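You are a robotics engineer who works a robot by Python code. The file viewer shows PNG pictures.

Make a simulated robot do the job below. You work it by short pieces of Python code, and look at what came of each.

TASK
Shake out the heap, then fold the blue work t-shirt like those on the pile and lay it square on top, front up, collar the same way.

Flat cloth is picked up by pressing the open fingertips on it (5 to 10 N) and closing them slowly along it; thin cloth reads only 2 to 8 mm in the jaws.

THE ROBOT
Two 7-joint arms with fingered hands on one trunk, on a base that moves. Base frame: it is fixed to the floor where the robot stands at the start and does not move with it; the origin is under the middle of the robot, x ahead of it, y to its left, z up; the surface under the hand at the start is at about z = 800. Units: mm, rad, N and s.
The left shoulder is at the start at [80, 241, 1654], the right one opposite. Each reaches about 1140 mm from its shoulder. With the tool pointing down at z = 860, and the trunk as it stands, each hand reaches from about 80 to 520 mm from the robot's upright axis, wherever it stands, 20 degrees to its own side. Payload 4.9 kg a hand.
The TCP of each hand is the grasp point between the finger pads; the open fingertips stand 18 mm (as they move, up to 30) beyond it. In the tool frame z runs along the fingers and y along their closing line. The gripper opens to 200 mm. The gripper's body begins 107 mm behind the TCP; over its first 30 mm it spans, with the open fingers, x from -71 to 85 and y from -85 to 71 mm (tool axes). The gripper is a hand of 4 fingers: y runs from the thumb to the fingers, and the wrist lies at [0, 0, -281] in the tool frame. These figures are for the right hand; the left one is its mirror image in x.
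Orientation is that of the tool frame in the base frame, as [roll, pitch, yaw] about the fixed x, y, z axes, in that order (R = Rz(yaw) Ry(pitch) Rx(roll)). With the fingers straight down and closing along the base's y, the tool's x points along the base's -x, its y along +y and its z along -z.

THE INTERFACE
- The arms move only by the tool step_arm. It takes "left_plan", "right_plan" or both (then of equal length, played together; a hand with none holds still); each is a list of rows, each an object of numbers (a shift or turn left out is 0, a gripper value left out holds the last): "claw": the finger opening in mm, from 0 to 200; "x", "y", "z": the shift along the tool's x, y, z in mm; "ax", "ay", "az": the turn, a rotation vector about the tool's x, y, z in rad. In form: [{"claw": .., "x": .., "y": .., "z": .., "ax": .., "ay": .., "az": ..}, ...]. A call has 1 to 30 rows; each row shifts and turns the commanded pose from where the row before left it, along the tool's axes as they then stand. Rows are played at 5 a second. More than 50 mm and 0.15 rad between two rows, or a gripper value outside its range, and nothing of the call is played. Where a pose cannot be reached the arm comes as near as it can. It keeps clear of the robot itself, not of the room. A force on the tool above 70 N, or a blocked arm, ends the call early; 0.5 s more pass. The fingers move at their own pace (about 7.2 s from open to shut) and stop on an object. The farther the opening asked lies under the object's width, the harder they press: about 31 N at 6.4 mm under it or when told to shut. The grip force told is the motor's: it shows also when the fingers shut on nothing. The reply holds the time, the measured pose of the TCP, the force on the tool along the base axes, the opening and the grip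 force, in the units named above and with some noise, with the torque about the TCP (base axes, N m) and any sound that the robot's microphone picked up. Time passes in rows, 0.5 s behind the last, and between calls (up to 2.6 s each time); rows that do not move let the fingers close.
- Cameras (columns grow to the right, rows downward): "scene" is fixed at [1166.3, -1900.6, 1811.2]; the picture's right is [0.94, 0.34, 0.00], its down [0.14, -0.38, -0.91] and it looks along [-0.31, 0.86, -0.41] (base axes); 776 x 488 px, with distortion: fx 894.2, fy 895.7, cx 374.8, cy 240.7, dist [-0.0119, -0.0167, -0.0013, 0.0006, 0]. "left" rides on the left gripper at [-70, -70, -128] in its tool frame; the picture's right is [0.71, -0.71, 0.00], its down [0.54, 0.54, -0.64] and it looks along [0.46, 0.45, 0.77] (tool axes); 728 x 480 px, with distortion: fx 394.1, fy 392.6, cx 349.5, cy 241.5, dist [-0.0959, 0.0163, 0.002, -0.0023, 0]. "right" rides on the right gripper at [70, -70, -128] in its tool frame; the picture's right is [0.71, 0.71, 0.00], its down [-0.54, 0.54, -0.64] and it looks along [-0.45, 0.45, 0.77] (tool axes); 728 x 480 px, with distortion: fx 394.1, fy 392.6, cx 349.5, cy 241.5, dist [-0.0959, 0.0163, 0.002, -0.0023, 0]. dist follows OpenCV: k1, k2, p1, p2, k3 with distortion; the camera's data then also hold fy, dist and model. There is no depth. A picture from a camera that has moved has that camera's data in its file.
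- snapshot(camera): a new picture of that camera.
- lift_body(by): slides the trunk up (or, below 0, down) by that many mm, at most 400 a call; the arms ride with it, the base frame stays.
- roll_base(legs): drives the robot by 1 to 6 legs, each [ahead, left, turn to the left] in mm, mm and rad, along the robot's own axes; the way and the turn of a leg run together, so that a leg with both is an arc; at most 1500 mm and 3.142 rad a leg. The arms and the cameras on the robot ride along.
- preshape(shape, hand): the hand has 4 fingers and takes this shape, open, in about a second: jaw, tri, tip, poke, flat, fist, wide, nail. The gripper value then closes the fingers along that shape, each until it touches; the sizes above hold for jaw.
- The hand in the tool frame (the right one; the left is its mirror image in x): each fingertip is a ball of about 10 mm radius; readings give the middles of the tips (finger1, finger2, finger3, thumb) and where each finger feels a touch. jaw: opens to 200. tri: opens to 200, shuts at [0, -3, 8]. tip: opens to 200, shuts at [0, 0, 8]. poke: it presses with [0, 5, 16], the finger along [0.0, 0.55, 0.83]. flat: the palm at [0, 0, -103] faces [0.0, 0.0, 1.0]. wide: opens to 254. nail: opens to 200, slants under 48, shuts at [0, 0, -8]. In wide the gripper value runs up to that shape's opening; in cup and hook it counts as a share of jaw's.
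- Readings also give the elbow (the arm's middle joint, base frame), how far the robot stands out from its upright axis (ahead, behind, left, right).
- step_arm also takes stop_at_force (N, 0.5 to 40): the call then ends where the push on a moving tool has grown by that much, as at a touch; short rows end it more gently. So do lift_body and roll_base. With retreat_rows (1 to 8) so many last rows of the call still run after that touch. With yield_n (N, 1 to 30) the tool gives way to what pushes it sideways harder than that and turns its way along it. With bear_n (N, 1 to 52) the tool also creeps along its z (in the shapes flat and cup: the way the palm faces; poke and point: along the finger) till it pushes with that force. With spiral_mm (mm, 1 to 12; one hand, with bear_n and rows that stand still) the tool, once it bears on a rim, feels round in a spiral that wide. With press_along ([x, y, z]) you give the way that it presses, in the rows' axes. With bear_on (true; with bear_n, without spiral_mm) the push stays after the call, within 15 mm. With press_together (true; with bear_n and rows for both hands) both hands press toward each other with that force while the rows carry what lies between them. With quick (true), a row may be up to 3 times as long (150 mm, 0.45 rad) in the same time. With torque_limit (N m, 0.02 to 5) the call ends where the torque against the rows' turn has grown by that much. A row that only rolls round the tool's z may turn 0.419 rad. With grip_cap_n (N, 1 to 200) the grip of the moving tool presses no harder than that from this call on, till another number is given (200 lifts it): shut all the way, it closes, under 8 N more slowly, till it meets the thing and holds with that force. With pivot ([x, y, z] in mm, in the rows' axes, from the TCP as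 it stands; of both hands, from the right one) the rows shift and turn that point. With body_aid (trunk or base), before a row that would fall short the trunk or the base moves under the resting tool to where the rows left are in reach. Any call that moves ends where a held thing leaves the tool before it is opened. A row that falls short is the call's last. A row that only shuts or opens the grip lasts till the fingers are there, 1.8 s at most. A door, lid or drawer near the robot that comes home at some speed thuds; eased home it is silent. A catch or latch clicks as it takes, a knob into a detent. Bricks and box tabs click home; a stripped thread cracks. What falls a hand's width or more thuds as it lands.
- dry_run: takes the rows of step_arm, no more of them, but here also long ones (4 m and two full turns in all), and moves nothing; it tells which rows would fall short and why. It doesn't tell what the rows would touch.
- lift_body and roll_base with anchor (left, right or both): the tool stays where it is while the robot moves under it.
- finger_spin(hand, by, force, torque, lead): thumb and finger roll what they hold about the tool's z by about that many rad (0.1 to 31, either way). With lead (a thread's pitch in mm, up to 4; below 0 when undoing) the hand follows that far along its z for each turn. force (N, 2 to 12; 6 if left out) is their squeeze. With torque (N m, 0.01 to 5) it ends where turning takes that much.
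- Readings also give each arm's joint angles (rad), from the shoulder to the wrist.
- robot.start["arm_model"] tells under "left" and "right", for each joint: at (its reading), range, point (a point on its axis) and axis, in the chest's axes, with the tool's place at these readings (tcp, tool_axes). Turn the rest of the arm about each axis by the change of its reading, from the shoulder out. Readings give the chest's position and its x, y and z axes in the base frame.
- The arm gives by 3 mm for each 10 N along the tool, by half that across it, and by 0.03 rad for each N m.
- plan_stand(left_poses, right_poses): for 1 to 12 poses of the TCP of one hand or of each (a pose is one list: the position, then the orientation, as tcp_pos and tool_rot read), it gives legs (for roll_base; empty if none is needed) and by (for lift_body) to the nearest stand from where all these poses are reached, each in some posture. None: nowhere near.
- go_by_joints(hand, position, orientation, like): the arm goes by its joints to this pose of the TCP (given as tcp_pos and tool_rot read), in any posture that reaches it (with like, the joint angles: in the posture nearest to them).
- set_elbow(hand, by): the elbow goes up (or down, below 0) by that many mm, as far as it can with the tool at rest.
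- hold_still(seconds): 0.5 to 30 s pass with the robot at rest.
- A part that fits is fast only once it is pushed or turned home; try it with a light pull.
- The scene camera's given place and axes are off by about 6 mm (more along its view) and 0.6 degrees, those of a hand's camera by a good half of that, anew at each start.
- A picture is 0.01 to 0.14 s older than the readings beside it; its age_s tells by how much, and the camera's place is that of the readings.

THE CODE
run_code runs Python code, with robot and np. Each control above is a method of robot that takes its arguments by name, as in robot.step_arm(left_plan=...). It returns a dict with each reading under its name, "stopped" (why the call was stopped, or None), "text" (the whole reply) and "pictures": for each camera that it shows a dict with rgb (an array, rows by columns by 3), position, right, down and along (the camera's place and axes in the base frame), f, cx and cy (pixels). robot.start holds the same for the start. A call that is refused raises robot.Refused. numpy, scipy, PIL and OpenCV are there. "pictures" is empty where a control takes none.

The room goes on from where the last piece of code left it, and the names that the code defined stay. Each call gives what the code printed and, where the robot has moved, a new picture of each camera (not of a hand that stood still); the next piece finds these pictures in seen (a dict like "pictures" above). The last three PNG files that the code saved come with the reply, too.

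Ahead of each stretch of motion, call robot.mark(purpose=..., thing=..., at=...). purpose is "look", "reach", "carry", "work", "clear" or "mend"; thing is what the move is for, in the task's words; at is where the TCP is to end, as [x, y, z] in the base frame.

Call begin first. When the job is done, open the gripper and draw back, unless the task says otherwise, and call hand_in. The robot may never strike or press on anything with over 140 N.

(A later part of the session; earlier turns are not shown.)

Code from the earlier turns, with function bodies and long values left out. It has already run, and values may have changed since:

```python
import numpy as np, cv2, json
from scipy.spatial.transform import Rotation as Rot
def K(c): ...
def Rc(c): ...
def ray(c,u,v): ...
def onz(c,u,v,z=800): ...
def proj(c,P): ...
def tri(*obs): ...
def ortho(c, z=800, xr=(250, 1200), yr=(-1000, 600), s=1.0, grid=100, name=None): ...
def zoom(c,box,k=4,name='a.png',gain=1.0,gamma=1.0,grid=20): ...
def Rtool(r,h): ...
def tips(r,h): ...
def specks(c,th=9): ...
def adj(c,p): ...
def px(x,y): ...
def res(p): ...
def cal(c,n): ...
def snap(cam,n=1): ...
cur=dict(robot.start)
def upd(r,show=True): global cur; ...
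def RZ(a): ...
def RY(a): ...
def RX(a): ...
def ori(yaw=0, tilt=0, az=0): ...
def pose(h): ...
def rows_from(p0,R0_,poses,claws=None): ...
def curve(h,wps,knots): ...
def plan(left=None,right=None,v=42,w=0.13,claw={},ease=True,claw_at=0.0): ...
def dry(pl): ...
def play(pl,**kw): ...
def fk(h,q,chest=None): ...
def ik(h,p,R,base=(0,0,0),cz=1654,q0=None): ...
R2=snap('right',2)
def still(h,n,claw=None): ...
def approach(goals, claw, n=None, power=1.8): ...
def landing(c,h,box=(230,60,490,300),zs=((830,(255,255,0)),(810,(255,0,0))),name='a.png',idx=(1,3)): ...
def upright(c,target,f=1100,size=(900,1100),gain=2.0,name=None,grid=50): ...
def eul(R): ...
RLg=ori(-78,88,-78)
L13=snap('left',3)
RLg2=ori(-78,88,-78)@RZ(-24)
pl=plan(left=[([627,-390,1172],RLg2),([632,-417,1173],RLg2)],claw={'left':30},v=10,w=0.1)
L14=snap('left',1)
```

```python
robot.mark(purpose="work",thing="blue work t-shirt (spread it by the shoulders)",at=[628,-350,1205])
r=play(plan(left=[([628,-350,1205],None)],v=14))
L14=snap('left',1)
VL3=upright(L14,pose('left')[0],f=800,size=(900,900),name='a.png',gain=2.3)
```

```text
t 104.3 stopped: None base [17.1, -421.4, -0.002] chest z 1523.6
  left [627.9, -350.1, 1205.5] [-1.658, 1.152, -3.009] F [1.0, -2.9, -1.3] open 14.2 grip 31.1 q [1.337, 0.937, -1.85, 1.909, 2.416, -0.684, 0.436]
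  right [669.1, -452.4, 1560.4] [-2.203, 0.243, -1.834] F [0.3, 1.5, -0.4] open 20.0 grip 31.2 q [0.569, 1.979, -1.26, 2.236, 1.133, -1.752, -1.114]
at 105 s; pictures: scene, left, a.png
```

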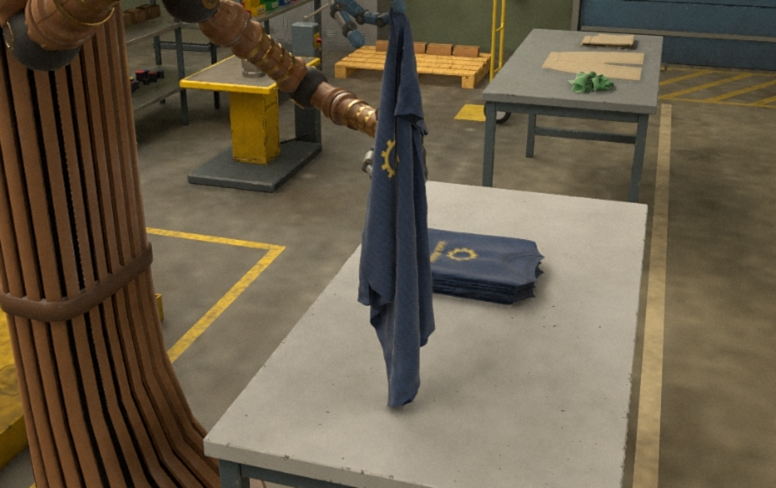

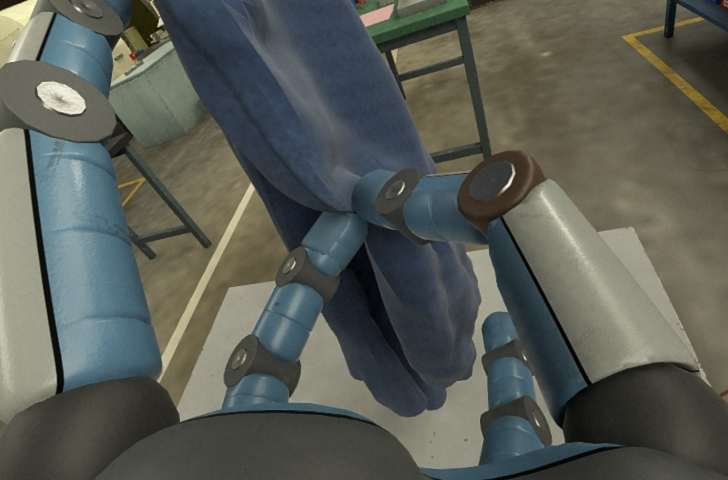

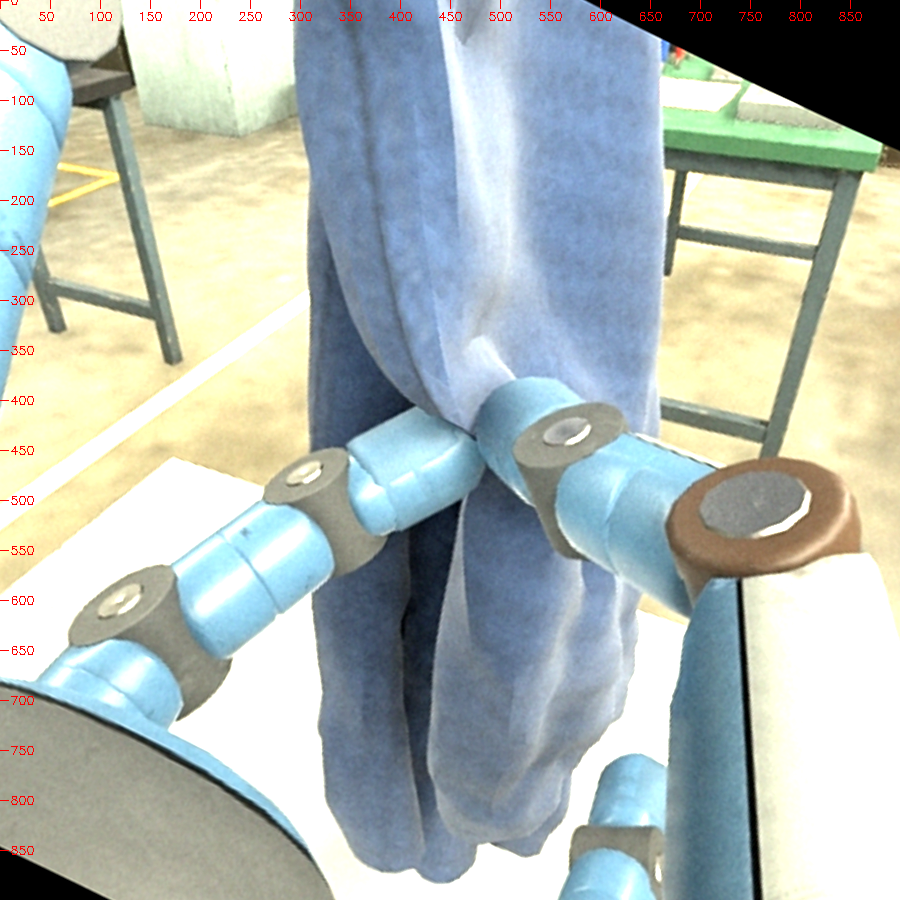

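```python
b=cur['robot x, y, heading']; cz=cur['chest position'][2]
wl2=[([650,-265,1290],ori(-88,72,-60)),([690,-205,1400],ori(-90,62,-35)),([730,-188,1490],ori(-90,60,-12))]
wr2=[([680,-480,1555],ori(10,48,0)),([700,-525,1525],ori(-45,50,6)),([730,-556,1490],ori(-90,60,12))]
for h,W in(('left',wl2),('right',wr2)):
    q=cur[h+'_joint angles']
    for p,R in W:
        e,q,pts=ik(h,p,R,b,cz,q); print(h,round(e,1),np.round(q,2).tolist(),pts[3])
pl=plan(left=wl2,right=wr2,v=24,w=0.115); d=dry(pl)
def sim(pl,h):
    p,R=pose(h); out=[]
    for r_ in pl[h+'_plan']:
        p=p+R@np.array([r_.get(k,0) for k in 'xyz']); R=R@Rot.from_rotvec([r_.get(k,0) for k in('ax','ay','az')]).as_matrix(); out.append(p)
    return np.array(out)
print(np.linalg.norm(sim(pl,'left')-sim(pl,'right'),axis=1))
```

```text
left 0.0 [1.41, 1.32, -1.8, 2.19, 1.9, -0.37, 0.37] [ 204.3  238.2 1401.9]
left 0.0 [1.37, 1.35, -1.44, 2.35, 1.08, -0.81, 1.08] [ 222.4  240.6 1431.5]
left 0.0 [1.2, 1.62, -1.3, 2.34, 0.9, -1.15, 1.3] [ 296.4  220.2 1553.8]
right 0.0 [0.59, 1.73, -1.1, 2.18, 1.11, -1.84, -0.31] [ 480.  -874.5 1614.7]
right 0.0 [0.62, 1.41, -0.98, 2.25, 0.9, -1.91, 0.44] [ 476.4 -894.  1477.6]
right 0.0 [0.65, 1.04, -0.89, 2.33, 0.57, -1.79, 0.93] [ 432.6 -878.9 1323.3]
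27 rows: every row is in reach
left fingertips at the last pose, as now bent (base frame): [[723.0, -304.0, 1508.0], [738.0, -189.0, 1496.0], [747.0, -78.0, 1467.0], [729.0, -191.0, 1479.0]]
right fingertips at the last pose, as now bent (base frame): [[724.0, -442.0, 1508.0], [737.0, -556.0, 1497.0], [748.0, -669.0, 1466.0], [728.0, -555.0, 1480.0]]
[370.1 367.1 363.3 359.6 356.1 352.8 349.7 347.  344.6 342.6 340.8 339.2
 338.2 337.9 338.2 339.3 340.8 342.5 344.1 346.1 348.7 351.9 355.4 359.3
 363.3 366.4 368. ]
at 106 s; pictures: scene
```

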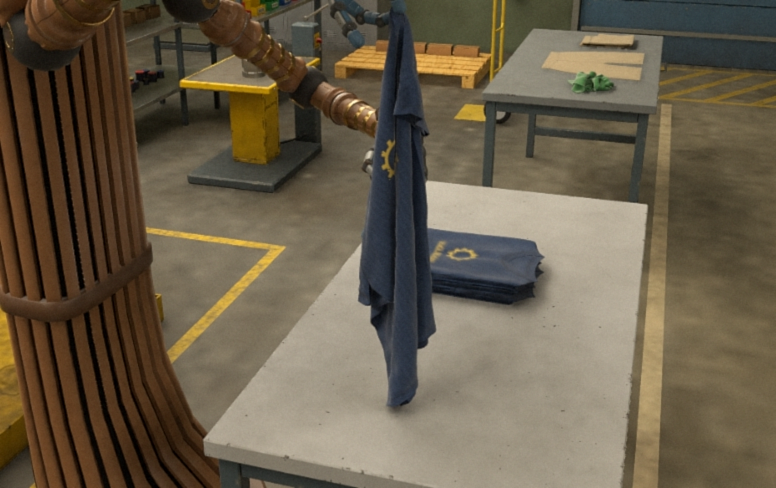

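```python
robot.mark(purpose="work",thing="blue work t-shirt (spread it by the shoulders)",at=[730,-556,1490])
r=play(pl)
```

```text
t 113.7 stopped: None base [17.1, -421.4, -0.002] chest z 1523.8
  left [730.3, -189.2, 1490.3] [2.101, 0.18, 1.464] F [4.7, 0.4, -0.7] open 14.0 grip 30.9 q [1.127, 1.398, -1.166, 2.367, 0.873, -1.354, 1.147]
  right [730.5, -557.0, 1490.5] [2.103, -0.178, 1.677] F [-0.5, 2.2, 1.2] open 20.0 grip 30.7 q [0.789, 1.222, -1.042, 2.358, 0.689, -1.663, 1.117]
at 114 s; pictures: scene, right, left
```

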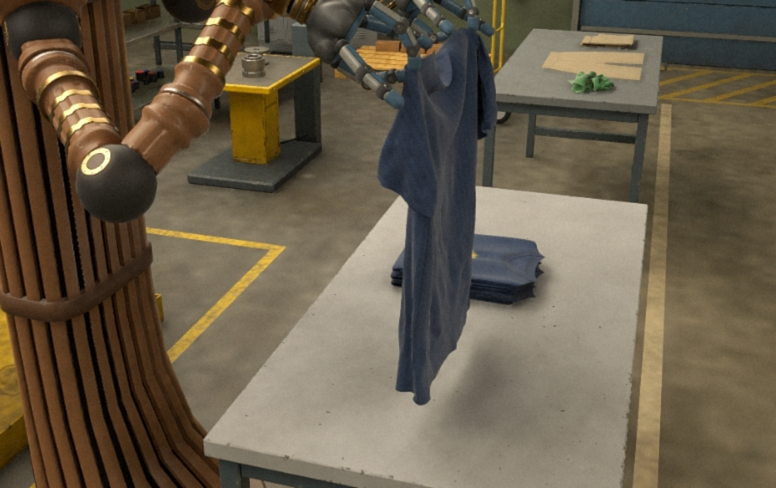

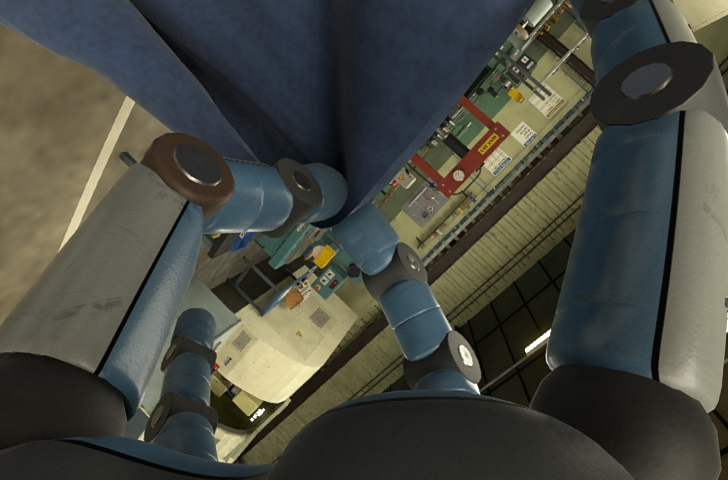

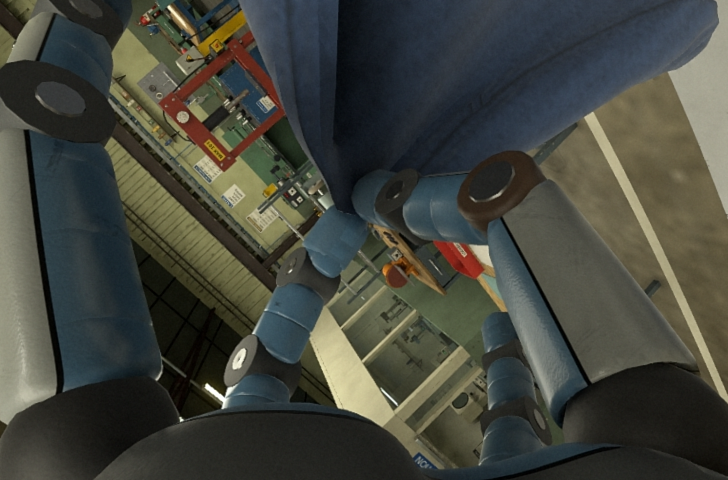

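```python
S15=snap('scene',3)
VS=upright(S15,[730,-400,1180],f=2200,name='a.png',gain=2.3)
def onx(c,u,v,x):
    o,d=ray(c,u,v); return o+d*(x-o[0])/d[0]
for uv in((421,404),(398,390),(455,350),(470,300),(380,180),(432,218),(490,135)): print(uv,onx(S15,*uv,735))
```

```text
(421, 404) [ 735.  -460.7  793.3]
(398, 390) [ 735.  -609.9  918.4]
(455, 350) [ 735.  -199.8  772.1]
(470, 300) [735.  -75.8 838.2]
(380, 180) [ 735.  -711.7 1353.3]
(432, 218) [ 735.  -421.3 1179.5]
(490, 135) [ 735.    41.9 1206. ]
at 118 s; pictures: a.png
```

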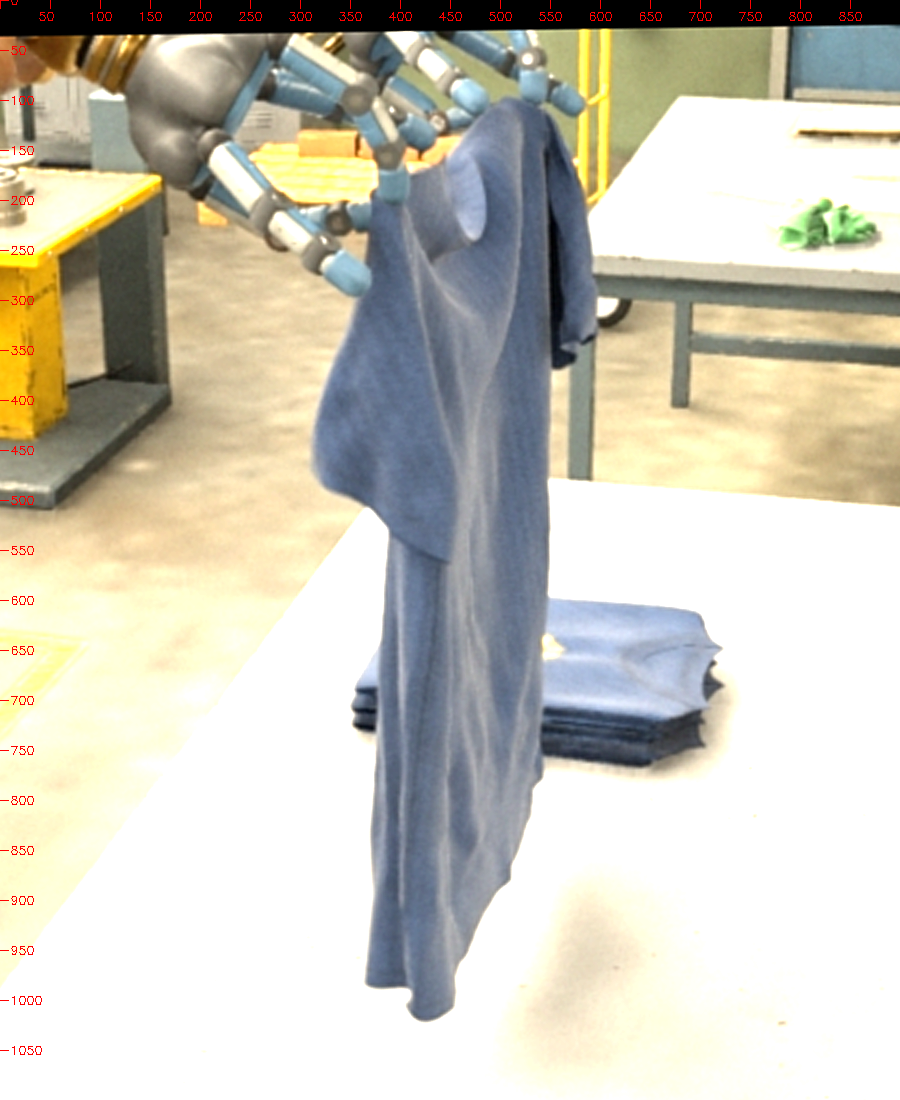

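```python
robot.mark(purpose="work",thing="blue work t-shirt (shake it out)",at=[730,-564,1490])
pl={}
for h,y in(('left',-180),('right',-564)):
    p,R=pose(h); seq=[[730,(y+p[1])/2,1490],[730,y,1490]]
    for k in range(3): seq+=[[745,y,1575],[745,y,1575],[730,y,1480],[730,y,1480]]
    pl[h+'_plan']=rows_from(p,R,[(s,R) for s in seq])
d=dry(pl)
r=play(pl,quick=True)
```

```text
14 rows: every row is in reach
left fingertips at the last pose, as now bent (base frame): [[723.0, -295.0, 1498.0], [737.0, -180.0, 1485.0], [747.0, -68.0, 1456.0], [729.0, -182.0, 1469.0]]
right fingertips at the last pose, as now bent (base frame): [[723.0, -449.0, 1497.0], [736.0, -564.0, 1486.0], [747.0, -676.0, 1456.0], [727.0, -562.0, 1469.0]]
t 121.4 stopped: None base [17.1, -421.4, -0.002] chest z 1523.4
  left [730.2, -179.7, 1480.1] [2.101, 0.18, 1.464] F [4.4, 0.1, 0.6] open 14.0 grip 31.3 q [1.159, 1.388, -1.189, 2.37, 0.866, -1.326, 1.133]
  right [730.1, -563.4, 1479.2] [2.103, -0.178, 1.679] F [-1.3, 2.5, 0.3] open 20.0 grip 31.1 q [0.813, 1.201, -1.063, 2.368, 0.675, -1.646, 1.105]
at 122 s; pictures: scene, right, left
```

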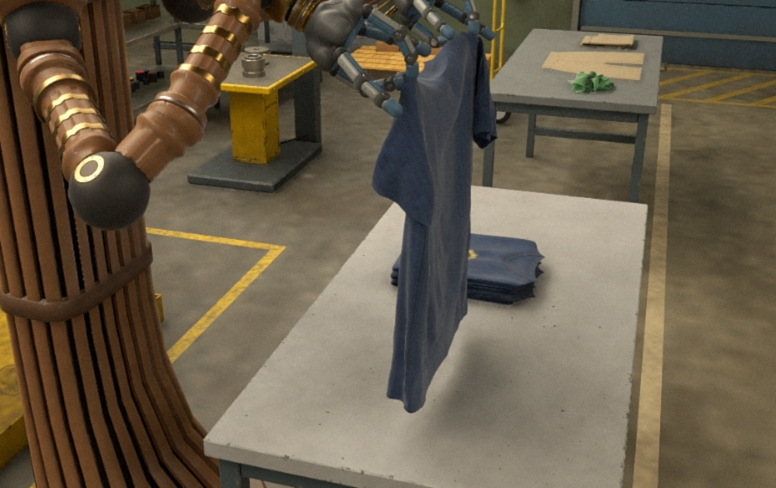

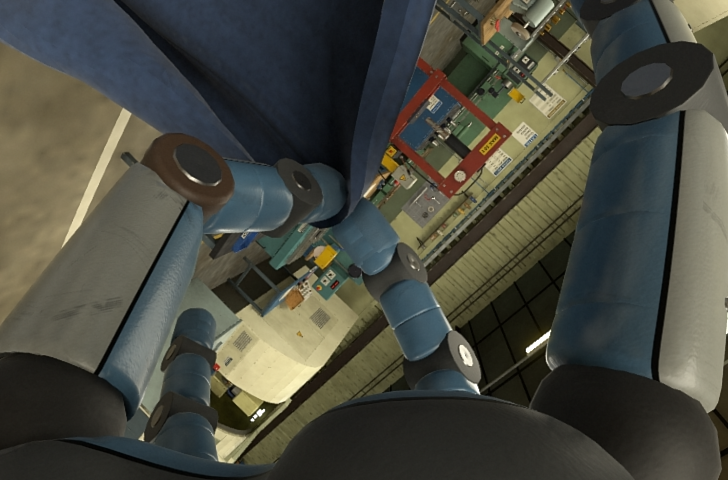

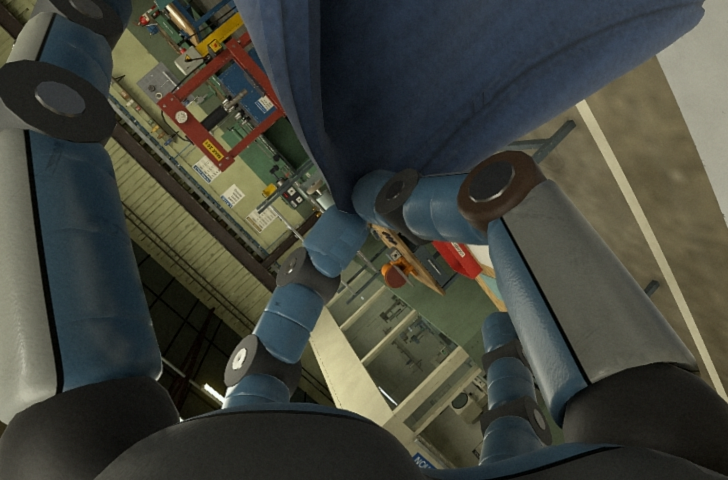

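```python
yl,yr=-181,-567
W=[((900,1480),66),((1035,1455),68),((1000,1380),64),((740,1115),48),((530,900),30),((470,842),24),((435,830),22)]
wl=[([x,yl,z],ori(-90,t,0)) for (x,z),t in W]; wr=[([x,yr,z],ori(-90,t,0)) for (x,z),t in W]
for h,WW in(('left',wl),('right',wr)):
    q=cur[h+'_joint angles']
    for p,R in WW:
        e,q,pts=ik(h,p,R,b,cz,q); print(h,round(e,1),np.round(q,2).tolist(),pts[3])
pl=plan(left=wl[:2],right=wr[:2],v=28); d=dry(pl)
pl2={h+'_plan':rows_from(*pose(h),WW) for h,WW in(('left',wl),('right',wr))}; d2=dry(pl2)
```

```text
left 0.0 [0.89, 1.45, -1.32, 1.95, 0.56, -1.23, 1.07] [ 407.   140.6 1481.5]
left 0.0 [0.71, 1.45, -1.35, 1.52, 0.52, -0.98, 0.99] [ 460.7   77.  1477. ]
left 0.0 [0.76, 1.37, -1.41, 1.62, 0.48, -1.02, 1.02] [ 442.3   92.7 1440.2]
left 0.0 [1.14, 1.12, -1.87, 2.13, 0.27, -1.21, 1.21] [ 300.5  163.3 1319.3]
left 0.0 [1.34, 1.03, -2.37, 2.16, 0.14, -1.17, 1.33] [ 209.6  171.2 1268.2]
left 0.0 [1.37, 1.01, -2.49, 2.11, 0.14, -1.14, 1.35] [ 193.1  166.8 1255.6]
left 2.7 [1.57, 0.91, -2.54, 2.12, 0.13, -1.17, 1.16] [ 119.6  150.3 1220.4]
right 0.0 [0.66, 1.3, -1.19, 1.92, 0.41, -1.43, 1.01] [ 462.7 -898.6 1422.9]
right 0.0 [0.51, 1.33, -1.2, 1.49, 0.37, -1.13, 0.94] [ 494.5 -845.2 1433.3]
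right 0.0 [0.57, 1.24, -1.26, 1.6, 0.35, -1.17, 0.97] [ 475.6 -859.8 1392.3]
right 0.0 [0.95, 0.94, -1.76, 2.1, 0.18, -1.39, 1.17] [ 336.7 -930.4 1257.8]
right 0.0 [1.17, 0.87, -2.3, 2.13, 0.1, -1.34, 1.37] [ 250.2 -950.5 1217.3]
right 0.0 [1.21, 0.85, -2.43, 2.08, 0.11, -1.3, 1.41] [ 233.1 -948.  1207. ]
right 0.0 [1.23, 0.85, -2.5, 2.09, 0.09, -1.31, 1.44] [ 223.3 -950.9 1205.5]
13 rows: every row is in reach
left fingertips at the last pose, as now bent (base frame): [[1040.0, -297.0, 1452.0], [1041.0, -181.0, 1460.0], [1040.0, -66.0, 1452.0], [1035.0, -181.0, 1443.0]]
right fingertips at the last pose, as now bent (base frame): [[1041.0, -452.0, 1453.0], [1040.0, -568.0, 1463.0], [1040.0, -684.0, 1452.0], [1034.0, -568.0, 1445.0]]
7 rows: every row is in reach
left fingertips at the last pose, as now bent (base frame): [[435.0, -297.0, 825.0], [442.0, -181.0, 830.0], [435.0, -66.0, 825.0], [425.0, -181.0, 822.0]]
right fingertips at the last pose, as now bent (base frame): [[437.0, -449.0, 825.0], [443.0, -565.0, 832.0], [436.0, -681.0, 825.0], [426.0, -565.0, 824.0]]
at 123 s; pictures: scene
```

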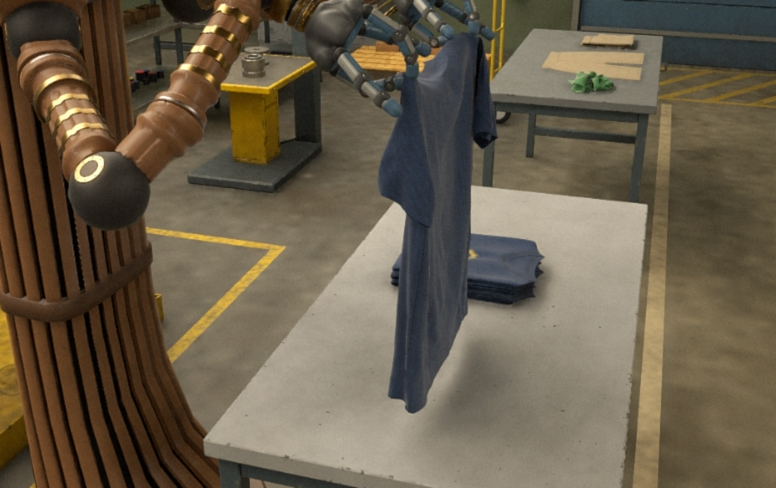

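```python
robot.mark(purpose="carry",thing="blue work t-shirt (lay it flat, face down)",at=[435,-567,830])
r=play(pl)
if not r['stopped']: r=play(plan(left=wl[2:5],right=wr[2:5],v=40))
```

```text
t 126.2 stopped: None base [17.1, -421.4, -0.002] chest z 1524.7
  left [1034.7, -180.7, 1453.6] [1.96, 0.002, 1.571] F [5.6, -0.2, -0.1] open 14.0 grip 31.5 q [0.724, 1.431, -1.328, 1.571, 0.508, -1.012, 0.988]
  right [1035.1, -568.1, 1455.3] [1.956, 0.0, 1.569] F [0.2, 2.0, -1.3] open 20.0 grip 30.7 q [0.527, 1.312, -1.176, 1.541, 0.36, -1.161, 0.927]
t 131.1 stopped: None base [17.1, -421.4, -0.002] chest z 1523.4
  left [531.1, -180.6, 898.9] [2.616, -0.005, 1.571] F [3.7, -1.0, 1.3] open 14.0 grip 30.9 q [1.433, 0.958, -2.363, 2.166, 0.119, -1.194, 1.22]
  right [529.9, -565.7, 899.9] [2.622, -0.002, 1.571] F [1.5, 2.2, 1.1] open 20.0 grip 31.0 q [1.321, 0.763, -2.311, 2.142, 0.054, -1.36, 1.199]
at 131 s; pictures: scene, right, left
```

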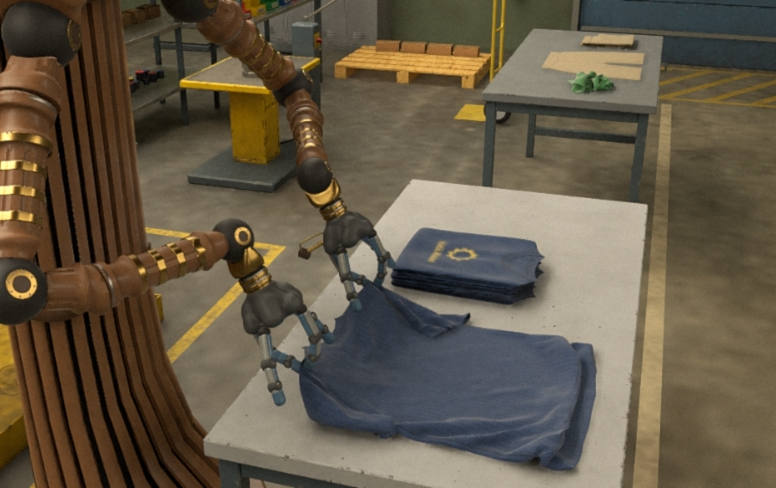

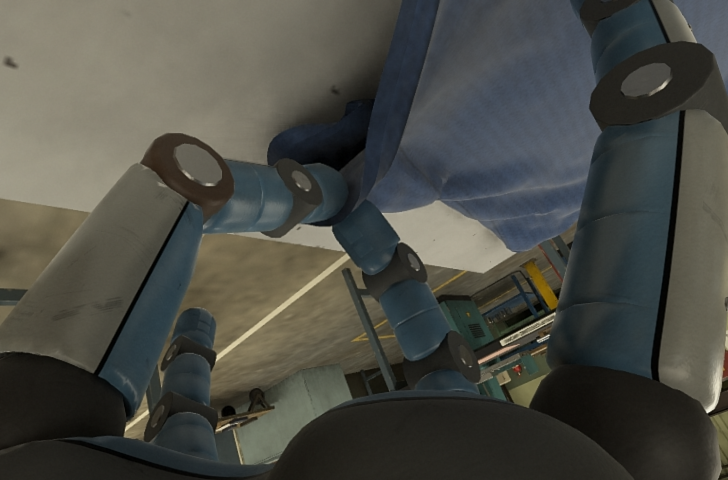

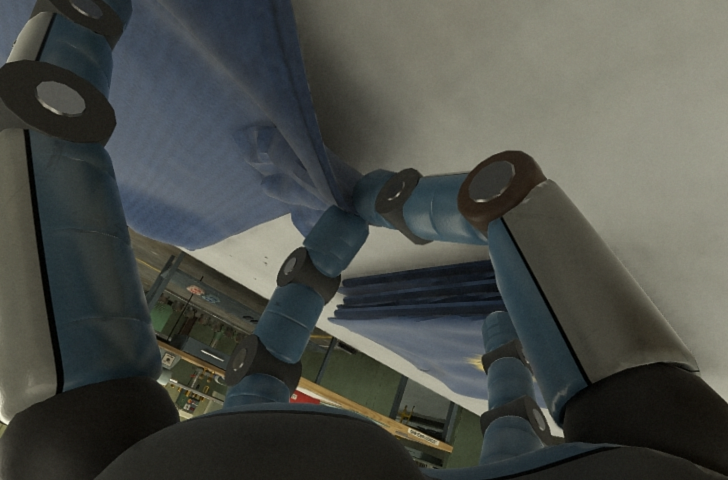

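```python
S16=snap('scene',4)
def bright(c,g=1.6): c=dict(c); c['rgb']=np.clip(c['rgb']*g,0,255).astype(np.uint8); return c
ortho(bright(S16,1.8),z=806,xr=(330,1170),yr=(-780,60),s=1.3,name='a.png')
zoom(S16,(280,265,620,488),4,'b.png',gain=2.2);
```

```text
at 132 s; pictures: a.png, b.png
```

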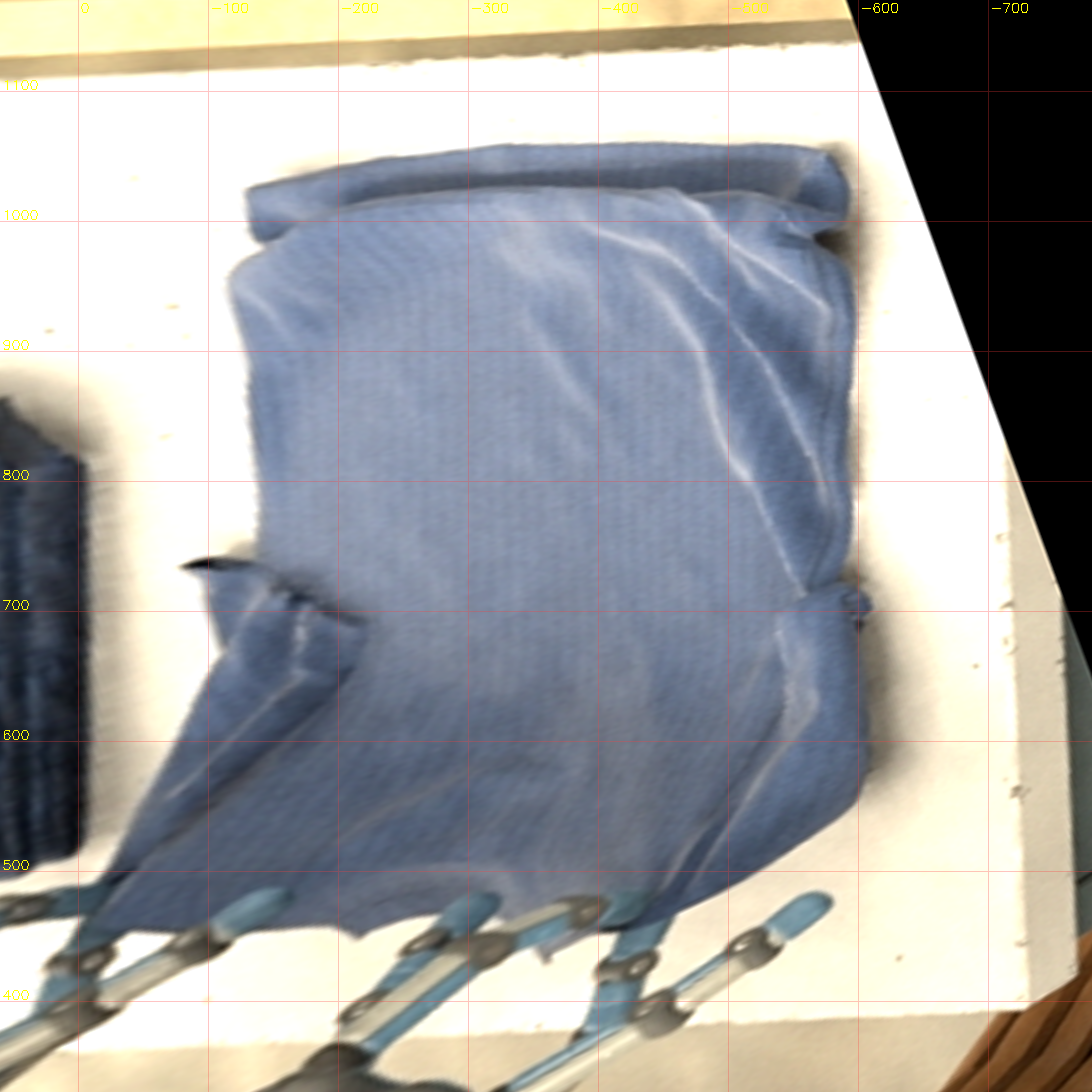

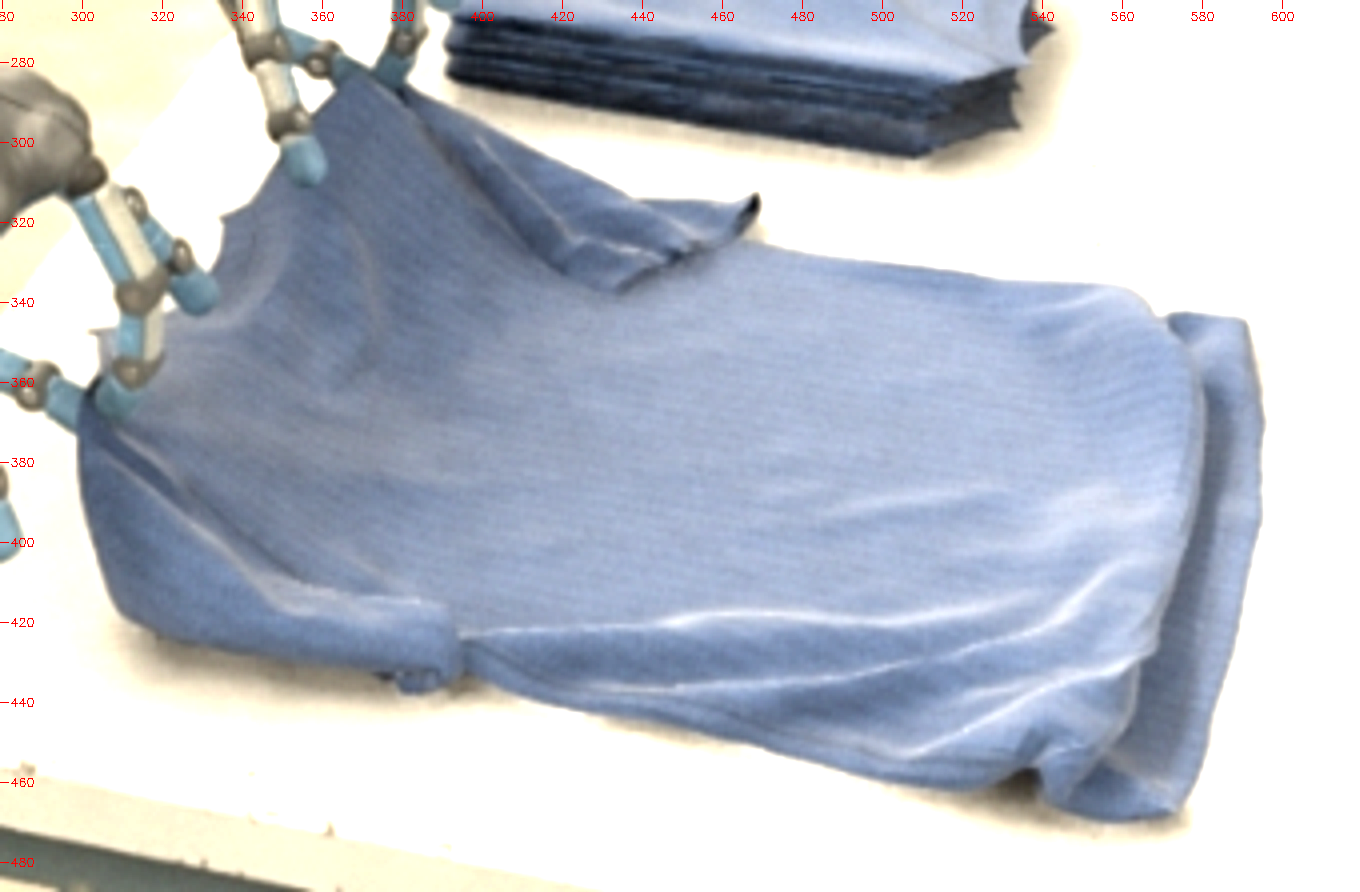

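```python
r=play(plan(left=wl[5:],right=wr[5:],v=22))
S16=snap('scene',4)
ortho(bright(S16,1.8),z=806,xr=(330,1170),yr=(-780,60),s=1.3,name='a.png')
zoom(S16,(270,265,610,488),4,'b.png',gain=2.2);
```

```text
t 134.6 stopped: None base [17.1, -421.4, -0.002] chest z 1524.1
  left [435.2, -181.1, 830.4] [2.761, 0.0, 1.573] F [5.1, 1.5, 1.4] open 14.0 grip 31.1 q [1.497, 0.955, -2.555, 2.131, 0.11, -1.161, 1.269]
  right [435.1, -566.7, 829.4] [2.752, 0.002, 1.573] F [1.1, 0.9, -0.9] open 20.0 grip 30.8 q [1.391, 0.773, -2.525, 2.101, 0.04, -1.321, 1.29]
at 135 s; pictures: scene, right, left, a.png, b.png
```

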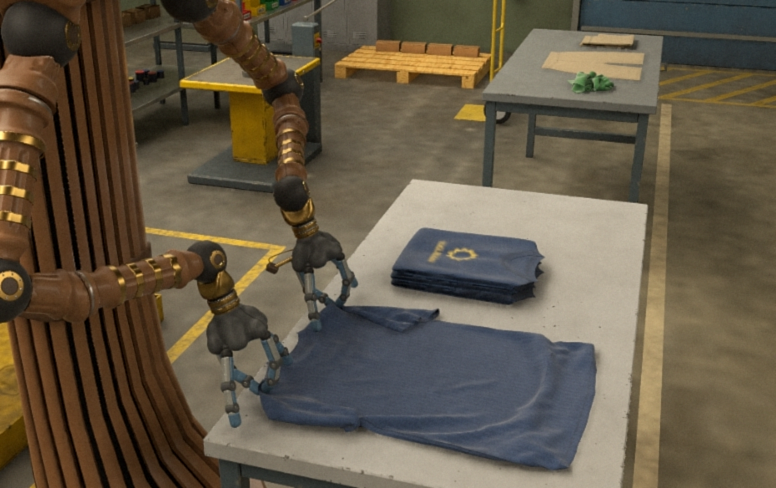

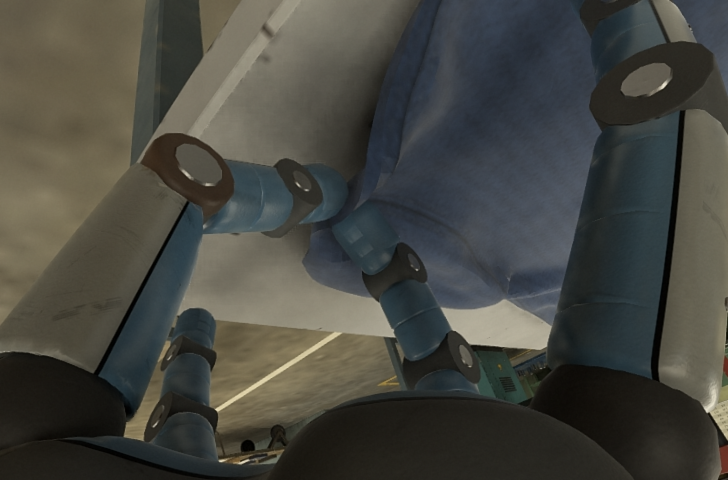

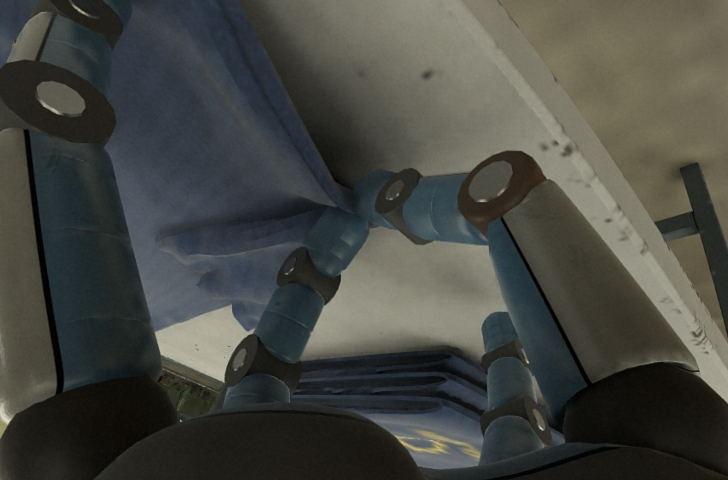

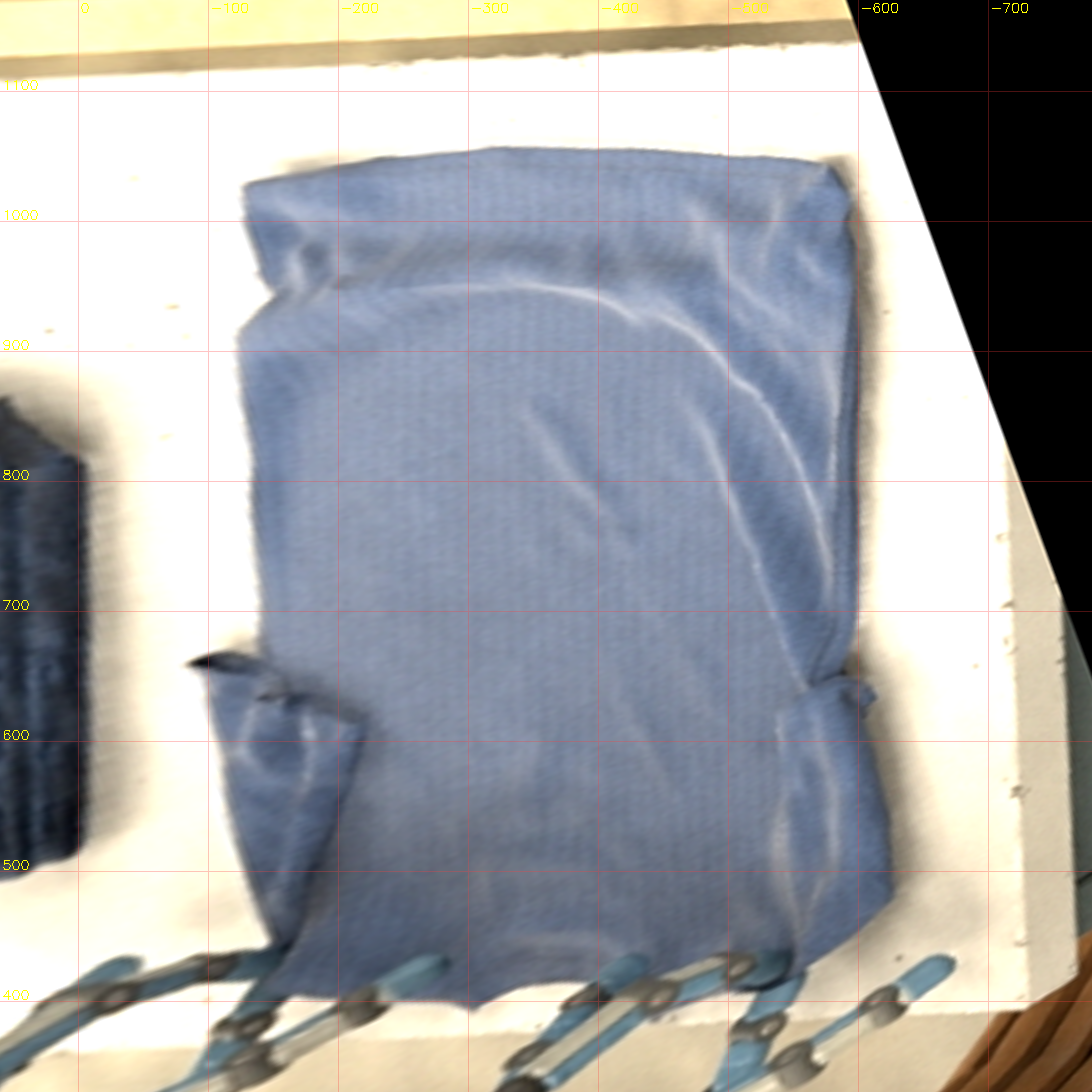

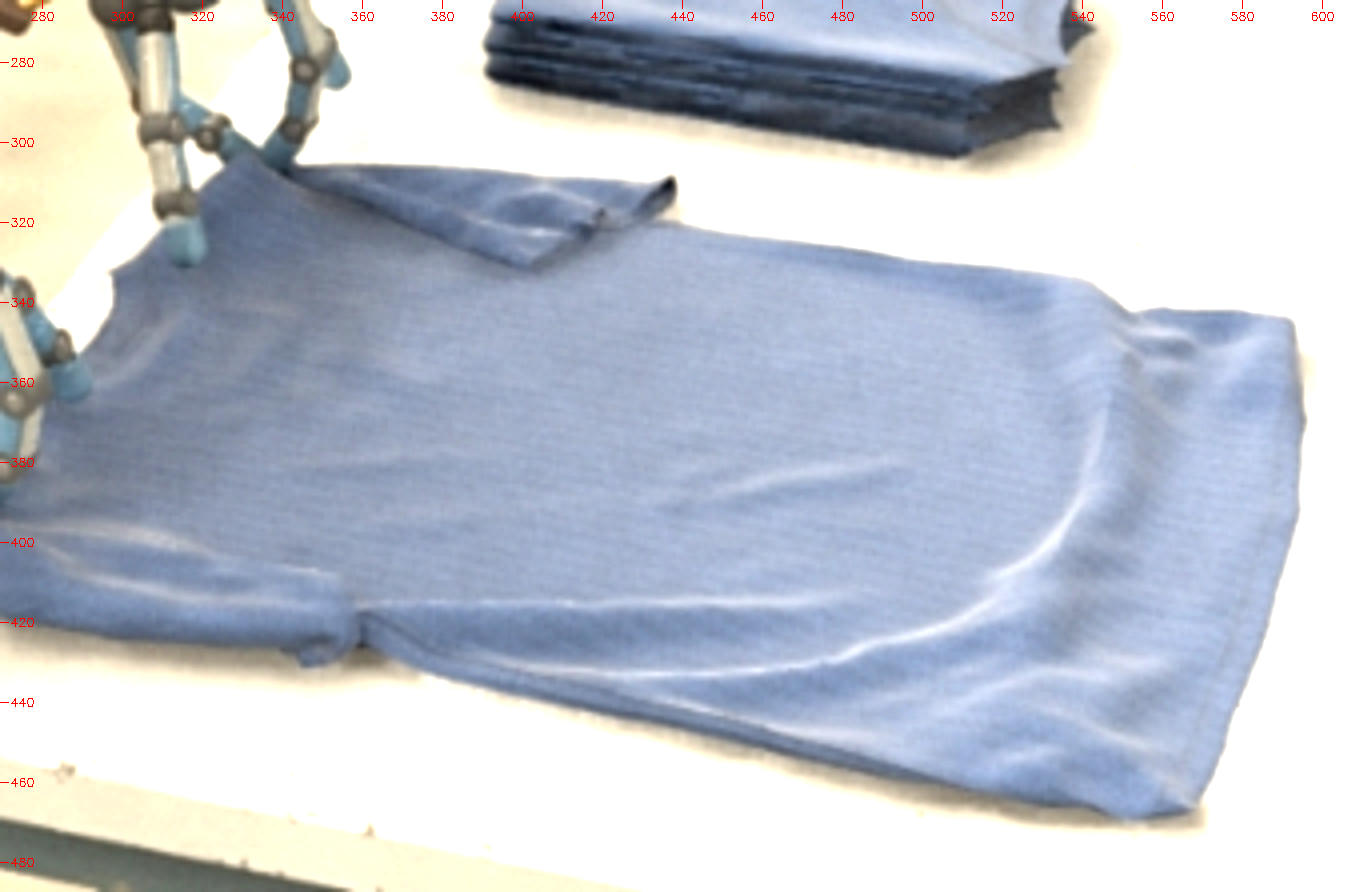

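```python
zoom(R2,(180,0,640,360),3,'a.png',gain=2.2)
R17=snap('right',2);L17=snap('left',2)
zoom(S16,(60,300,330,488),4.5,'b.png',gain=2.0)
for uv in((150,250),(165,330),(185,400),(212,470)):
    o,d=ray(S16,*uv); bb=np.array([17,-421]); dd=d[:2]/np.linalg.norm(d[:2]); t=(bb-o[:2])@dd; p=o+d*t/np.linalg.norm(d[:2]); print(uv,p,np.linalg.norm(p[:2]-bb))
for uv,z in(((505,90),720),((268,158),0),((432,8),150),((265,190),150)): print(uv,onz(R2,*uv,z))
print(robot.plan_stand(left_poses=[[1030,-140,818]+eul(ori(-90))],right_poses=[[1030,-580,818]+eul(ori(-90))])['text'])
```

```text
(150, 250) [  76.5 -378.8  993. ] 72.90476301486362
(165, 330) [  88.1 -371.4  788.7] 86.70245978834491
(185, 400) [ 112.9 -356.3  592.8] 115.74516673693319
(212, 470) [ 155.6 -332.6  378.9] 164.36317098199808
(505, 90) [ 459.2 -698.6  720. ]
(268, 158) [1087.9 -668.5    0. ]
(432, 8) [ 449.  -676.5  150. ]
(265, 190) [1097.5 -642.4  150. ]
legs: [[300.0, 75.0, 0.0]]
by: -200.0
at 135 s; pictures: scene, a.png, b.png
```

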